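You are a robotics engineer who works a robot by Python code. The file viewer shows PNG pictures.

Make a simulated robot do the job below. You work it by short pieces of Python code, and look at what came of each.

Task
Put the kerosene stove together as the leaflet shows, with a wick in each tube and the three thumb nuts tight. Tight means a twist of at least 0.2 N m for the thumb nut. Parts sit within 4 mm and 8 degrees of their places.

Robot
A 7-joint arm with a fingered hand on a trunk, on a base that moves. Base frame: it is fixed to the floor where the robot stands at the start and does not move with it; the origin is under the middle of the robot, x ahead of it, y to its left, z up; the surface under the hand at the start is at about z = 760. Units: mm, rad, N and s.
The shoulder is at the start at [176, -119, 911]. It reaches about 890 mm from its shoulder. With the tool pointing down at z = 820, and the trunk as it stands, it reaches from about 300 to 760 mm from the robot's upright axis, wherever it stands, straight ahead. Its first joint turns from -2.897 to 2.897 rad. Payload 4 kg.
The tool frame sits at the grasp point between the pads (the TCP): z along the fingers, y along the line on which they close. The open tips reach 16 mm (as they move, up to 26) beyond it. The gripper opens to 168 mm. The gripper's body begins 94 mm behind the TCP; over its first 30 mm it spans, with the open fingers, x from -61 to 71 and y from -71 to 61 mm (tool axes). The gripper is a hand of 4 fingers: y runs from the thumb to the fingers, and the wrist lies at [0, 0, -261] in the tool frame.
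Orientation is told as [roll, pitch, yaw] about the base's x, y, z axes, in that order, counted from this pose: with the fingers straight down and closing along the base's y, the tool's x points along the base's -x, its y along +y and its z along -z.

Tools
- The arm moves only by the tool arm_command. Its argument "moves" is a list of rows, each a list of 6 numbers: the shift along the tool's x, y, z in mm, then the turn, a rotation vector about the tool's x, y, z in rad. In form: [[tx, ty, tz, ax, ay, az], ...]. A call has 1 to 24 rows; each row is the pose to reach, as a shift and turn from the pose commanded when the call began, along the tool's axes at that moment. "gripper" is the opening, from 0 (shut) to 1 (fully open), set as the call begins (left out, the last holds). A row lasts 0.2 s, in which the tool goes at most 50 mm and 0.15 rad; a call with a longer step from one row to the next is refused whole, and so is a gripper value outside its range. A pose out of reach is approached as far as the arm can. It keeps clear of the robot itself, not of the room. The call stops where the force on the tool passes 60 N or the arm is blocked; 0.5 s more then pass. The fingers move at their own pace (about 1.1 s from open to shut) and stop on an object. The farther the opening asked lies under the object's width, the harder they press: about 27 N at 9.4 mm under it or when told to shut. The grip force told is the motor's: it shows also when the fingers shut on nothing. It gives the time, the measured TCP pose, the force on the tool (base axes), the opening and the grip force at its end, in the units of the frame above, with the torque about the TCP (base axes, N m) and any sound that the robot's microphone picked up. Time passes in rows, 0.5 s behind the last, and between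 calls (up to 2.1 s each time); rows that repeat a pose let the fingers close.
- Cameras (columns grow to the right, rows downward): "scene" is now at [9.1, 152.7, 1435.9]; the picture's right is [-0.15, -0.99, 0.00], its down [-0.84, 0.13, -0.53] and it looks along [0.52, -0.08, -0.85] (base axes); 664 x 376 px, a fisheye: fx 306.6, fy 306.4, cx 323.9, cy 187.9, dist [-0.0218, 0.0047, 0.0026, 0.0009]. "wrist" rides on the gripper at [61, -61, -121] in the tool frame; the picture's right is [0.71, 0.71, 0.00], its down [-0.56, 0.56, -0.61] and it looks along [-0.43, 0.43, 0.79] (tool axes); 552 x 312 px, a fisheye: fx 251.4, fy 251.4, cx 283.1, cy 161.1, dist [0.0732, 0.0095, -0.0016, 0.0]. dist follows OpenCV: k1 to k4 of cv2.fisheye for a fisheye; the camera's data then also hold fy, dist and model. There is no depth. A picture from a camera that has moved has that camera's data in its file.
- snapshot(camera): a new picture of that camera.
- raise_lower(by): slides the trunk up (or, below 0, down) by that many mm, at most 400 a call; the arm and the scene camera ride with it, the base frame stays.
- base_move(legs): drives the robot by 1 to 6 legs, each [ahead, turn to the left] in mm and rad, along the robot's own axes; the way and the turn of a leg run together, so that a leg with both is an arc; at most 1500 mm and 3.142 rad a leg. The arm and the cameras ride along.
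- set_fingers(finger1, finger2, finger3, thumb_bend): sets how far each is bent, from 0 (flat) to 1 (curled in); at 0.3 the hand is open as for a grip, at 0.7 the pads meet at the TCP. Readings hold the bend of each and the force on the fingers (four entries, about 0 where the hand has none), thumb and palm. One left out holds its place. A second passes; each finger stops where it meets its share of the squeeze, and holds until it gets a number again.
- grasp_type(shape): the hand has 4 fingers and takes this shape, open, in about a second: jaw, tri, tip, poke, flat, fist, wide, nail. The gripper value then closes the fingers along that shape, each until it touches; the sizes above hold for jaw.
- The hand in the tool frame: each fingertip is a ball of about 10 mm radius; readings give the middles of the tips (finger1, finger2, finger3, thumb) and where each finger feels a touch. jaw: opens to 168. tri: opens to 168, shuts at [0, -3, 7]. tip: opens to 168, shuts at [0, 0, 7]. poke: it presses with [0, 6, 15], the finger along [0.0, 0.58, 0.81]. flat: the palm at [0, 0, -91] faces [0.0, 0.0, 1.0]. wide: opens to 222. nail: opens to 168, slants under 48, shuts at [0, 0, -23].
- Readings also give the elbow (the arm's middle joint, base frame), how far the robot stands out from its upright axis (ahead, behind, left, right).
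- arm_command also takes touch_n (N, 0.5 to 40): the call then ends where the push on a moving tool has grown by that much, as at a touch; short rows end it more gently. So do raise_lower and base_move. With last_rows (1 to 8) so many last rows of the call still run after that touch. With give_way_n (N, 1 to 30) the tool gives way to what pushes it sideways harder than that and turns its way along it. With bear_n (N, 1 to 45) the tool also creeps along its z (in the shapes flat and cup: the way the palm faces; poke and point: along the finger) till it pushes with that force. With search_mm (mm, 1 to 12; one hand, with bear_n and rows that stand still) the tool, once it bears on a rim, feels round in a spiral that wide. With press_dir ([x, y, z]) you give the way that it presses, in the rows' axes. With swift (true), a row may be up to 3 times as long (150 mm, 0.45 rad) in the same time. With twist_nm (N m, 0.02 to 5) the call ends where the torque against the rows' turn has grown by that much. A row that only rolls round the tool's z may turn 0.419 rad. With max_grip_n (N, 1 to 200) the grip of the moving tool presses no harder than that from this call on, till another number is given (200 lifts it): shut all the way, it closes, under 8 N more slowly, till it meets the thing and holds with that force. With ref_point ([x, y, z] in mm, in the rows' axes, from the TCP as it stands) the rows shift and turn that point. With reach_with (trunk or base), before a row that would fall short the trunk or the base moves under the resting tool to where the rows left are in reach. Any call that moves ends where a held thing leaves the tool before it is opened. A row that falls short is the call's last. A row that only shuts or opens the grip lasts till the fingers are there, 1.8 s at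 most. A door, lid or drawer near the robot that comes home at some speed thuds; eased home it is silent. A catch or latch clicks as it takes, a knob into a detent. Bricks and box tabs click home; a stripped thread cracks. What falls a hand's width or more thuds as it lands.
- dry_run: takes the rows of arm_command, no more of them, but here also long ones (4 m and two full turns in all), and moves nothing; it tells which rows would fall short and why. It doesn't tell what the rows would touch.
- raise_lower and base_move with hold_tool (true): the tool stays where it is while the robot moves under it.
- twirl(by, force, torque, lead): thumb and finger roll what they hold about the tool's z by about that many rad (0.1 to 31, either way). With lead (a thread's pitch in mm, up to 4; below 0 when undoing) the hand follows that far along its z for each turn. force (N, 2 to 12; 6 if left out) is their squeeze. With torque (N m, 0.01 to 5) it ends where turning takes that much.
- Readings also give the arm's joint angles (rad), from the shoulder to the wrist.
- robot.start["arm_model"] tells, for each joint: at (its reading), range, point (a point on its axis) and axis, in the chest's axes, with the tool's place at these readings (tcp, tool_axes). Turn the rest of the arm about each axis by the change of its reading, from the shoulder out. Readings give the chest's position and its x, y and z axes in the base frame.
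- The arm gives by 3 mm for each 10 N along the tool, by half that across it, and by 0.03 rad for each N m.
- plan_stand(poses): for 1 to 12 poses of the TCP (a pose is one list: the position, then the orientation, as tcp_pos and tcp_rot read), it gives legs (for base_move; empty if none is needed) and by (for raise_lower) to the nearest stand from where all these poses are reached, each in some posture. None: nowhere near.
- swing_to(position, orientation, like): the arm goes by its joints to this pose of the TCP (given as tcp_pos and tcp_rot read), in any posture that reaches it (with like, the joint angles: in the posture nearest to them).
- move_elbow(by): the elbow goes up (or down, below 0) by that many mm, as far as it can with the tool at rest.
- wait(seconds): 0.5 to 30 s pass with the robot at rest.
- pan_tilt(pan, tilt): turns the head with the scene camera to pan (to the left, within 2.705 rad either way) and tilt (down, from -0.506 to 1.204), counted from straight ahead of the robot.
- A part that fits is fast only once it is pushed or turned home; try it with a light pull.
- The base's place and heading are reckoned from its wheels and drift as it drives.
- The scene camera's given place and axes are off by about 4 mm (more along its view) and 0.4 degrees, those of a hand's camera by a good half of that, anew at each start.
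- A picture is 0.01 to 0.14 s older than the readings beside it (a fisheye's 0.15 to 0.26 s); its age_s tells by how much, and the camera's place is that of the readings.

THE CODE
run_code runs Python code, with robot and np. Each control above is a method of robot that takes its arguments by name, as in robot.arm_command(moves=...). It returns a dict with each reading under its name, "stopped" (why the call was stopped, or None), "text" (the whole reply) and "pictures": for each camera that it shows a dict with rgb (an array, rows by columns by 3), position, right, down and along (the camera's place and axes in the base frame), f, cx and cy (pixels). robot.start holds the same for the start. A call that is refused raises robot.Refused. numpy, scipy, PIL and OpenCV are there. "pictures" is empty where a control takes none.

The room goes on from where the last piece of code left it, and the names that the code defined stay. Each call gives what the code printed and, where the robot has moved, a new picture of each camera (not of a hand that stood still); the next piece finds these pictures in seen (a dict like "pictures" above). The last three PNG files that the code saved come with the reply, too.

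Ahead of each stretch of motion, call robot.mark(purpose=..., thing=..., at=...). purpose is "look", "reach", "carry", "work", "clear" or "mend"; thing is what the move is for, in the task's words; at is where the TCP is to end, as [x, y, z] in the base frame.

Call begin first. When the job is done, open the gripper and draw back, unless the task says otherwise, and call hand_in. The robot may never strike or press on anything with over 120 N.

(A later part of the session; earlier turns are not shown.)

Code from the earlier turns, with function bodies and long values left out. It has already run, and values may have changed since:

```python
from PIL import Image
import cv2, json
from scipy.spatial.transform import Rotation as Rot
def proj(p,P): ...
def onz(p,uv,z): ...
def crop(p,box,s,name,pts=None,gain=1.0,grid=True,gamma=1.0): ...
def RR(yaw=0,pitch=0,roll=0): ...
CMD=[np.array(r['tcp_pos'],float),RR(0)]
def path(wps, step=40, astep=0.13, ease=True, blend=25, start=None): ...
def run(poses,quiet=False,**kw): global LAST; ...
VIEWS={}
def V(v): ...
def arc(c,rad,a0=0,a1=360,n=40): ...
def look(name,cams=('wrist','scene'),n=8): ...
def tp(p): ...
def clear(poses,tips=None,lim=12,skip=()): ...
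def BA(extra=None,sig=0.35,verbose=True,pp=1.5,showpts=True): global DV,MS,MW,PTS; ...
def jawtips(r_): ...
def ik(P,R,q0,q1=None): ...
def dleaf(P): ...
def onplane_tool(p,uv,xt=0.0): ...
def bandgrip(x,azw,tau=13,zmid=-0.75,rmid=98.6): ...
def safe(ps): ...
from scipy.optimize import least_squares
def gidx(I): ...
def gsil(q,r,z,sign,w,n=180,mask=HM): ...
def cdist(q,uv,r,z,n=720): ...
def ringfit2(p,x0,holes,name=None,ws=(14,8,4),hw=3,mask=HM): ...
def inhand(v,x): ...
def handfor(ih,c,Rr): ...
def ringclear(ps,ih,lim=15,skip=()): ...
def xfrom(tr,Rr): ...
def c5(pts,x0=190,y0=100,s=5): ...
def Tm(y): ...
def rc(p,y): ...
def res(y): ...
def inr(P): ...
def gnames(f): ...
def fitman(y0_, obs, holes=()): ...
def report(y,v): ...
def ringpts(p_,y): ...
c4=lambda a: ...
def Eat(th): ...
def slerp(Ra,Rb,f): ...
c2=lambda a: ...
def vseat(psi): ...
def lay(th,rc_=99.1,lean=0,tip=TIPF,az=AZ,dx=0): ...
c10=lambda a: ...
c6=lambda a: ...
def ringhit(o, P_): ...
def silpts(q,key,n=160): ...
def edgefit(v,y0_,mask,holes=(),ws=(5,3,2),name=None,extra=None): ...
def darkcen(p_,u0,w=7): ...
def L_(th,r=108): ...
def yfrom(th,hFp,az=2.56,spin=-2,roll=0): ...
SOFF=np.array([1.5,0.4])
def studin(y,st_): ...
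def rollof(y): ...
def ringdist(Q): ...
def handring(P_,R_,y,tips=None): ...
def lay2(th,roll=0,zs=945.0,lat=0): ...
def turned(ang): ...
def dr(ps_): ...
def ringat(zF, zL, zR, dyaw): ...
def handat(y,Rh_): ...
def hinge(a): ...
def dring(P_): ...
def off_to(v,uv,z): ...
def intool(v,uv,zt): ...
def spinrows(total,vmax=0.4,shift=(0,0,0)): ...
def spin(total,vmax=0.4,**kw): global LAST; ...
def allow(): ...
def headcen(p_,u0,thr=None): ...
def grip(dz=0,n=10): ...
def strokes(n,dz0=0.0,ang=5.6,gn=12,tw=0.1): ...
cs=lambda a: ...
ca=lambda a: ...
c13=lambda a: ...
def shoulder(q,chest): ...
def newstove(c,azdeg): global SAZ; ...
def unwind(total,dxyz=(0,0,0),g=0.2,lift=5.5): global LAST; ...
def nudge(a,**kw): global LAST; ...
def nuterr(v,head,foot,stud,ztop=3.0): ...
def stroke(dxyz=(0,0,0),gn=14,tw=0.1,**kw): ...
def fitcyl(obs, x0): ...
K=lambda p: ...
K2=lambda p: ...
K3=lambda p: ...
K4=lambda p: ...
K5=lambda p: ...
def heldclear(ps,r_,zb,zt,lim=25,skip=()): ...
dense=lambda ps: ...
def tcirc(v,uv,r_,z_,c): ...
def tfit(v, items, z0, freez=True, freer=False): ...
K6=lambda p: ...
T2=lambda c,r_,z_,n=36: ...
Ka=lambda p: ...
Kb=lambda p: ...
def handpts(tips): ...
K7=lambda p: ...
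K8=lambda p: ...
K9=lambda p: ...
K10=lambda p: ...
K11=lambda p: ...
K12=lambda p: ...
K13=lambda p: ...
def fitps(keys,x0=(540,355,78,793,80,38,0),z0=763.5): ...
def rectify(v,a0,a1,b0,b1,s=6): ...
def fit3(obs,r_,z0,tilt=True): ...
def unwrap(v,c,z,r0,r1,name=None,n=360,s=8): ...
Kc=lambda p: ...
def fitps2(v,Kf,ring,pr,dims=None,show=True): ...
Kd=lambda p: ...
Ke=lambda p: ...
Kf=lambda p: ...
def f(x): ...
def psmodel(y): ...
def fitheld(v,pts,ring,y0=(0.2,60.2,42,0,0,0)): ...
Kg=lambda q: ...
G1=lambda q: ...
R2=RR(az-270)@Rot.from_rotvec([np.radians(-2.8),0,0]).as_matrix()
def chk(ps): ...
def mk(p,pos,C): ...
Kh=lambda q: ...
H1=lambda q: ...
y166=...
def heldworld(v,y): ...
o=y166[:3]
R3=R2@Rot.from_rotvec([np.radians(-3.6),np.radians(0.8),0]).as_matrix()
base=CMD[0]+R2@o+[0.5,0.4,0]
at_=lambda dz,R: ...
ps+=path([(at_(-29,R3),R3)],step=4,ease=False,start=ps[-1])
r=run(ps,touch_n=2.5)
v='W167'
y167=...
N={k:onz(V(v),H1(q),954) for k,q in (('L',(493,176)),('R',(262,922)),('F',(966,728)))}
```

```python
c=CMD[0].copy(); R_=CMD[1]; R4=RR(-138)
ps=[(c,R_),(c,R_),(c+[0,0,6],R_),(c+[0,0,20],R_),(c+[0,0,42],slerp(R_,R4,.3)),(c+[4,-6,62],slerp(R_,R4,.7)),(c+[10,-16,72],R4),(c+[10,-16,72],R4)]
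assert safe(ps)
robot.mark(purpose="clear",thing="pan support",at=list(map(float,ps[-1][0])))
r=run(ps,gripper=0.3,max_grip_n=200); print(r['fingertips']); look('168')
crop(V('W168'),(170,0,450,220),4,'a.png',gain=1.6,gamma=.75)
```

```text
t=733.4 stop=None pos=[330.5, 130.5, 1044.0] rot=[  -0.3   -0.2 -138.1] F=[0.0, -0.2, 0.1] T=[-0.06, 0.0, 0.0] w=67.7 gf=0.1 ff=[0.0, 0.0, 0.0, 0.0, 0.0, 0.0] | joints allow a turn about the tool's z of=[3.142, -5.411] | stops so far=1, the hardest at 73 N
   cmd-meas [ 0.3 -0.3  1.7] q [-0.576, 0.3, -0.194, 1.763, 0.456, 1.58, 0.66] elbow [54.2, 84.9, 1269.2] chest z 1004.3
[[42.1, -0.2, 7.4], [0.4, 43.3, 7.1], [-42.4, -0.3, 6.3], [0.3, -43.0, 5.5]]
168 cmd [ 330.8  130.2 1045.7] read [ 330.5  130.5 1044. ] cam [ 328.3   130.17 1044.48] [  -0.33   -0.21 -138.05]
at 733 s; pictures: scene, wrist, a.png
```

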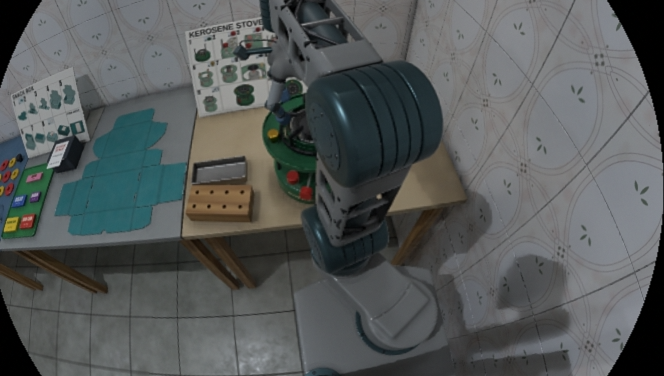

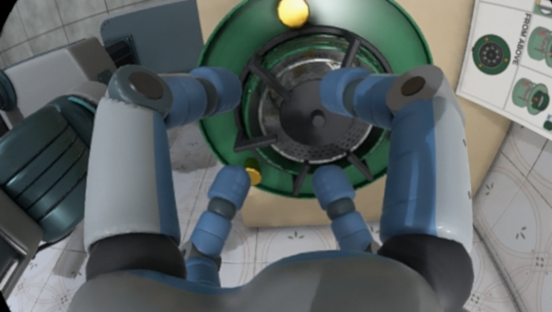

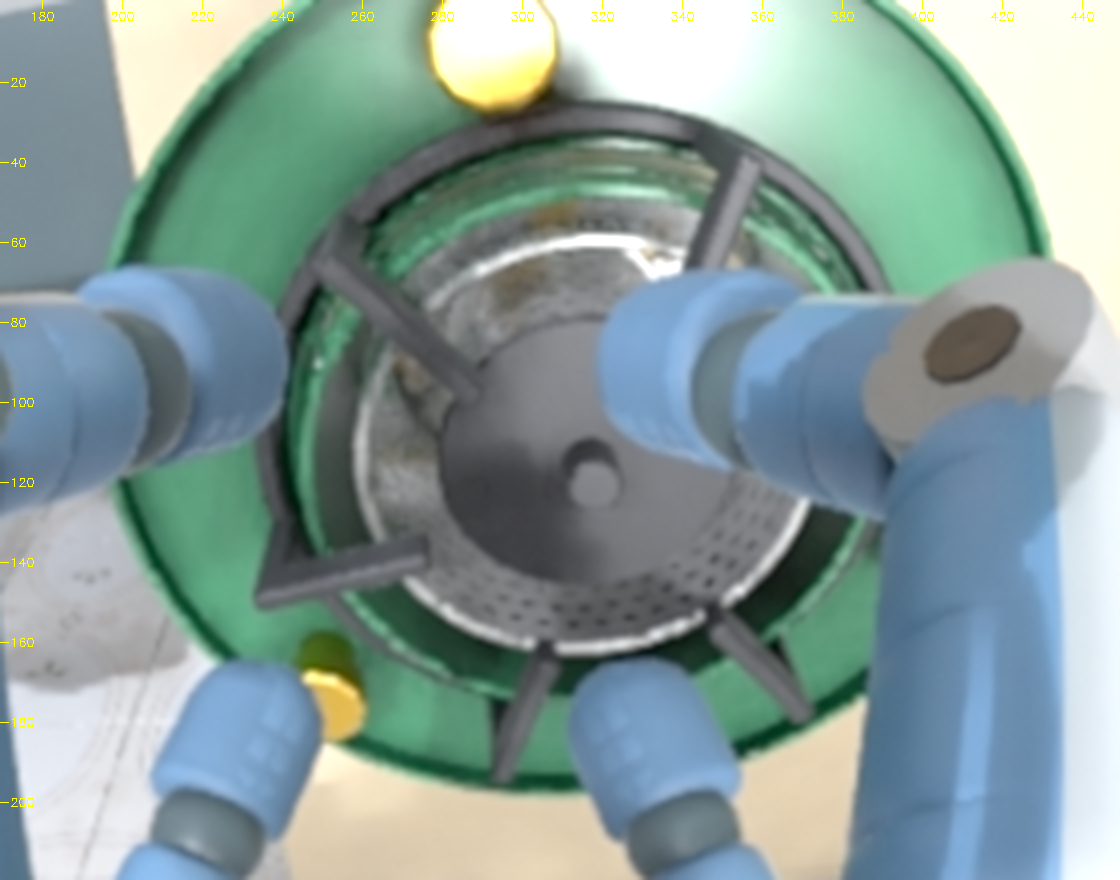

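```python
ps=path([([335,20,1058],RR(-125)),([330,-140,1045],RR(-105))],step=40)
print(len(ps),dr(ps),clear(ps,jawtips(95),lim=40))
if safe(ps):
    robot.mark(purpose="clear",thing="pan support",at=[330,-140,1045])
    r=run(ps+[ps[-1]],gripper=0.76); look('169',n=12)
    crop(V('S169'),(250,75,380,210),8,'a.png',gain=1.5,gamma=.8)
    crop(V('W169'),(0,0,552,312),2,'b.png',gain=1.3,gamma=.8)
```

```text
9 every row is in reach {}
t=735.9 stop=None pos=[329.9, -137.9, 1044.4] rot=[  -0.3   -0.1 -105.2] F=[0.0, 0.0, -0.1] T=[0.0, 0.01, 0.01] w=166.9 gf=0.1 ff=[0.0, 0.0, 0.1, 0.0, 0.0, 0.0] | joints allow a turn about the tool's z of=[4.189, -4.014] | stops so far=1, the hardest at 73 N
   cmd-meas [ 0.1 -2.1  0.6] q [0.082, 0.442, -0.213, 1.778, -0.117, 1.58, -0.14] elbow [78.8, -2.5, 1269.2] chest z 1004.3
169 cmd [ 330. -140. 1045.] read [ 329.9 -137.9 1044.4] cam [ 328.22 -140.02 1045.43] [  -0.19    0.07 -105.21]
at 736 s; pictures: scene, wrist, a.png, b.png
```

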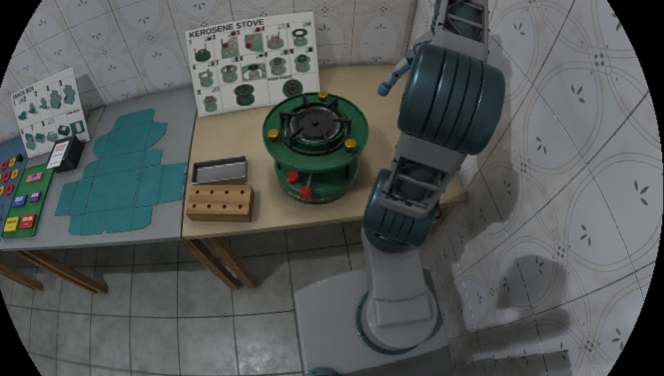

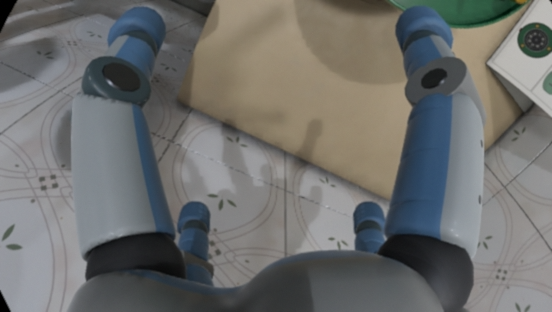

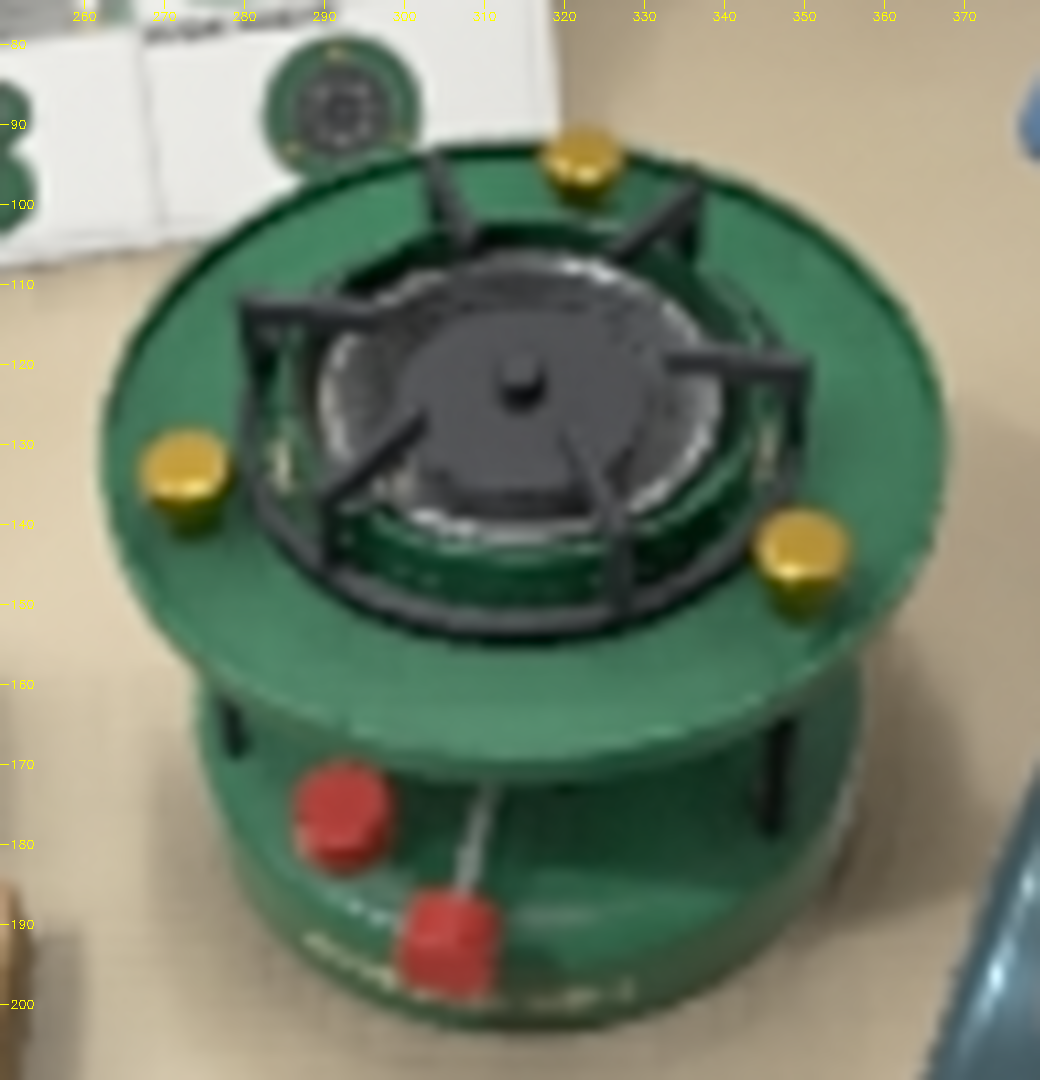

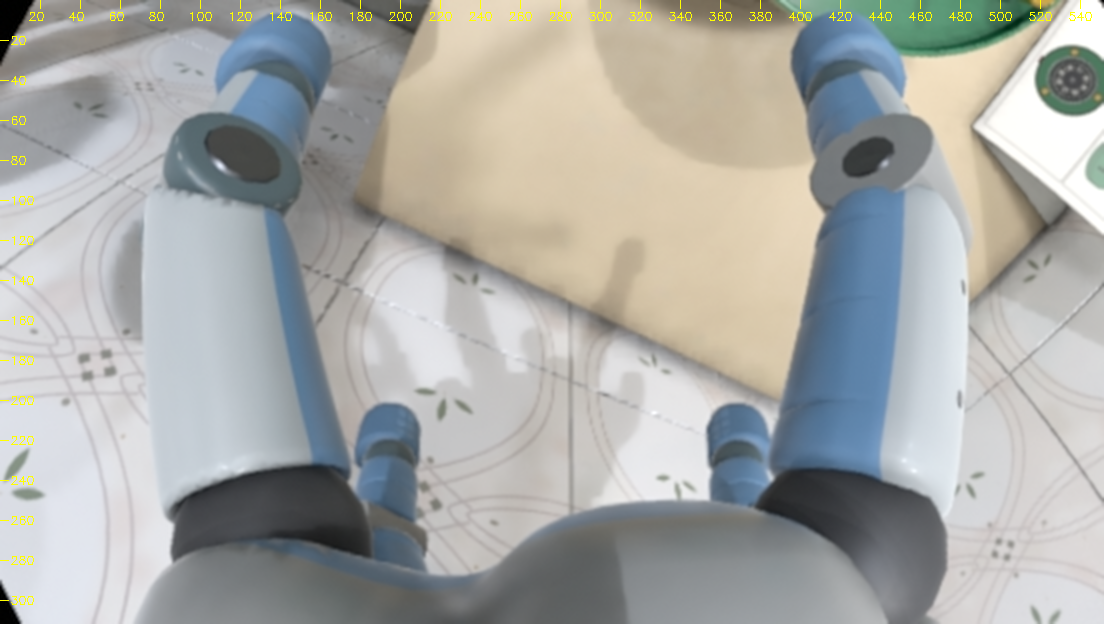

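```python
Ki=lambda q:c5(q,250,75,8)-SOFF; p=V('S169')
nuts={k:onz(p,Ki([q])[0],954) for k,q in (('F',(581,150)),('L',(186,460)),('R',(802,540)))}; nc=np.mean(list(nuts.values()),0); print('nuts',{k:n.round(1).tolist() for k,n in nuts.items()},'centre',nc.round(1),[round(float(np.linalg.norm((n-nc)[:2])),1) for n in nuts.values()])
hd=np.degrees(np.angle(sum(((n-nc)[0]+1j*(n-nc)[1])**3 for n in nuts.values())))/3; print('stove heading',hd)
cor={11.7:(434,155),71.7:(243,298),131.7:(325,500),-48.3:(699,178),-108.3:(808,360)}; inn={131.7:(425,415),-108.3:(667,358),71.7:(385,312),-48.3:(612,250),-168.3:(562,425)}
ring=Ki([(262,505),(300,555),(400,605),(520,627),(680,590),(735,555)])
def f(x):
    Rt=Rot.from_rotvec([x[3],x[4],np.radians(x[5])]).as_matrix(); W=lambda a,r_,z:x[:3]+Rt@[r_*np.cos(np.radians(a)),r_*np.sin(np.radians(a)),z]
    o=[proj(p,W(a,83,43))-Ki([q])[0] for a,q in cor.items()]+[0.5*(proj(p,W(a,41.7,42))-Ki([q])[0]) for a,q in inn.items()]
    C=proj(p,x[:3]+arc([0,0,8],81.3,0,360,720)@Rt.T); o.append(np.linalg.norm(ring[:,None]-C[None],axis=2).min(1)); return np.concatenate([np.ravel(k) for k in o])
s=least_squares(f,[363,100,933,0,0,0],x_scale=[1,1,1,.01,.01,1],loss='soft_l1',f_scale=.4); print('support',s.x[:3].round(1),'tilt',np.degrees(s.x[3:5]).round(1),'heading off',s.x[5].round(1),'rms',np.sqrt((s.fun**2).mean()).round(2))
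print({k:np.round(PTS[k],1).tolist() for k in PTS if 'rod' in k or 'kn' in k or 'cap' in k})
crop(V('W161'),(20,225,120,305),9,'a.png',gain=1.4,gamma=.8)
crop(V('S169'),(280,160,330,210),18,'b.png',gain=1.5,gamma=.8)
a_,b_=V('S126'),V('S169'); im=np.hstack([np.array(VIEWS[k]['rgb'])[0:245,0:330] for k in ('S130','S169')]); Image.fromarray(cv2.resize(im,None,fx=1.8,fy=1.8,interpolation=cv2.INTER_CUBIC)).save('c.png')
```

```text
nuts {'F': [462.5, 70.4, 954.0], 'L': [347.4, 198.3, 954.0], 'R': [294.0, 34.0, 954.0]} centre [367.9 100.9 954. ] [99.3, 99.6, 99.8]
stove heading -17.94616185947935
support [374.9  99.4 921.3] tilt [-1.  -0.3] heading off 0.6 rms 0.38
{'cap': [489.2, -54.2, 777.8], 'spreadknob': [367.6, -78.1, 784.6], 'rodcol': [279.5, 114.6, 842.6], 'rodend': [265.4, 114.0, 842.6]}
at 736 s; pictures: a.png, b.png, c.png
```

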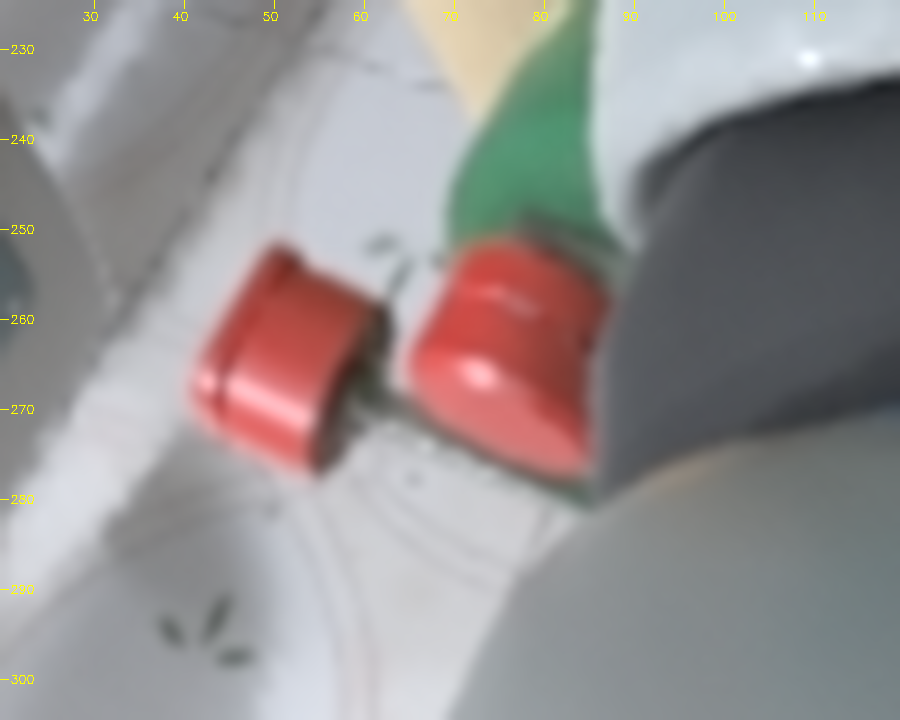

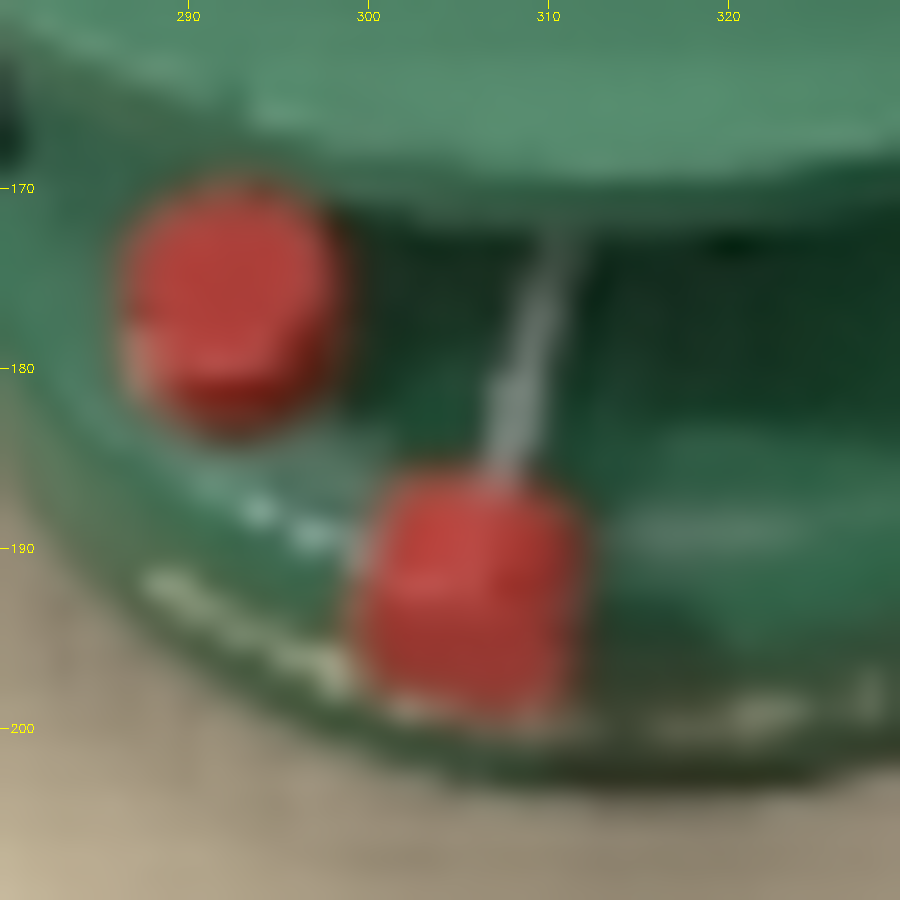

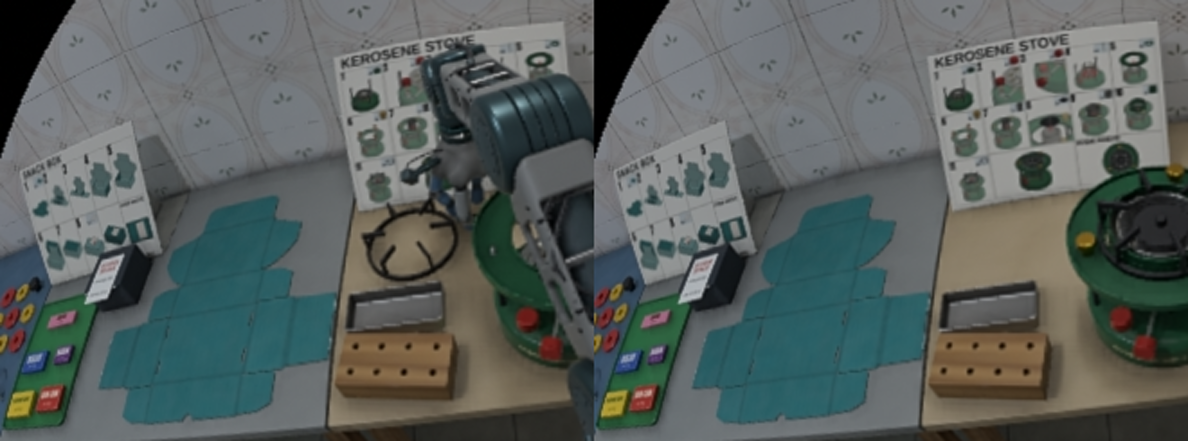

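```python
pw=V('W168'); Kj=lambda q:c5(q,170,0,4)
corw={131.7:(318,262),71.7:(752,160),-168.3:(258,603),-108.3:(502,780),-48.3:(806,718)}
ringw=Kj([(400,178),(480,138),(610,118),(680,128),(830,225),(872,280),(265,450),(300,295),(370,630),(420,665)])
def f2(x):
    Rt=Rot.from_rotvec([x[3],x[4],np.radians(x[5])]).as_matrix(); W=lambda a,r_,z:x[:3]+Rt@[r_*np.cos(np.radians(a)),r_*np.sin(np.radians(a)),z]
    o=[proj(pw,W(a,83.5,44))-Kj([q])[0] for a,q in corw.items()]
    C=proj(pw,x[:3]+arc([0,0,8.5],81.5,0,360,720)@Rt.T); o.append(np.linalg.norm(ringw[:,None]-C[None],axis=2).min(1)); return np.concatenate([np.ravel(k) for k in o])
s=least_squares(f2,[363,100,933,0,0,0],x_scale=[1,1,1,.01,.01,1],loss='soft_l1',f_scale=.4); print('support, wrist view',s.x[:3].round(1),'tilt',np.degrees(s.x[3:5]).round(1),'heading off',s.x[5].round(1),'rms',np.sqrt((s.fun**2).mean()).round(2))
print('top ring rim',end=' '); fit3([('W168',Kj([(1050,255),(1010,150),(940,55),(890,5),(270,5),(170,140),(112,250),(112,500),(150,585),(205,655),(420,775),(540,793),(800,740),(850,712)]))],123.8,940,False)
print('spreader knob',onz(pw,Kj([(594,484)])[0],959.5).round(1),'nut L',onz(pw,Kj([(492,48)])[0],955).round(1))
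# the knob, now and just after it was pushed on
def redblob(v,P0):
    p=V(v); img=p['rgb'].astype(float); m=((img[...,0]>1.7*img[...,1])&(img[...,0]>60)).astype(np.uint8); n,lab,st,cen=cv2.connectedComponentsWithStats(m)
    uv=proj(p,np.array(P0,float))+SOFF; j=1+np.linalg.norm(cen[1:]-uv,axis=1).argmin(); return cen[j]-SOFF,st[j,4]
for k in ('S41','S49','S53','S63','S69','S74','S103','S104','S133','S146','S169'):
    old=int(k[1:])<122
    try:
        kb,n1=redblob(k,[266,113,842] if old else [256,135,842]); cp,n2=redblob(k,[308,172,835] if old else [315,175,835])
        A=onz(V(k),kb,842.6); B=onz(V(k),cp,842); print(k,n1,n2,A[:2].round(1),B[:2].round(1),'knob to cap',np.linalg.norm((A-B)[:2]).round(1))
    except Exception as e: print(k,e)
```

```text
support, wrist view [361.7  97.1 929.1] tilt [-0.2  0.2] heading off 0.6 rms 0.55
top ring rim [361.4  98.8 941.2] [ 0. -0.] rms 1.05
spreader knob [360.5  99.5 959.5] nut L [340.2 195.8 955. ]
S41 133 131 [271.6 116.4] [311.  160.2] knob to cap 59.0
S49 142 124 [271.9 116.8] [311.1 160.6] knob to cap 58.8
S53 131 128 [270.8 116.4] [310.9 160.2] knob to cap 59.4
S63 132 127 [270.7 116.4] [311.1 160.2] knob to cap 59.6
S69 131 134 [270.7 116.4] [310.1 160.1] knob to cap 58.9
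S74 135 144 [271.1 116.2] [310.  159.1] knob to cap 57.9
S103 10 10 [916.9 290.3] [917.8 290.4] knob to cap 0.9
S104 12 12 [947.3 387.3] [948.3 387.5] knob to cap 1.0
S133 124 114 [246.9 140. ] [298.8 166.9] knob to cap 58.4
S146 123 111 [246.8 140.1] [299.1 167. ] knob to cap 58.8
S169 129 106 [247.5 140. ] [298.9 167.1] knob to cap 58.1
at 736 s; pictures: none, as the robot has not moved
```

Request:
hand_in()

```text
Handed in.
```

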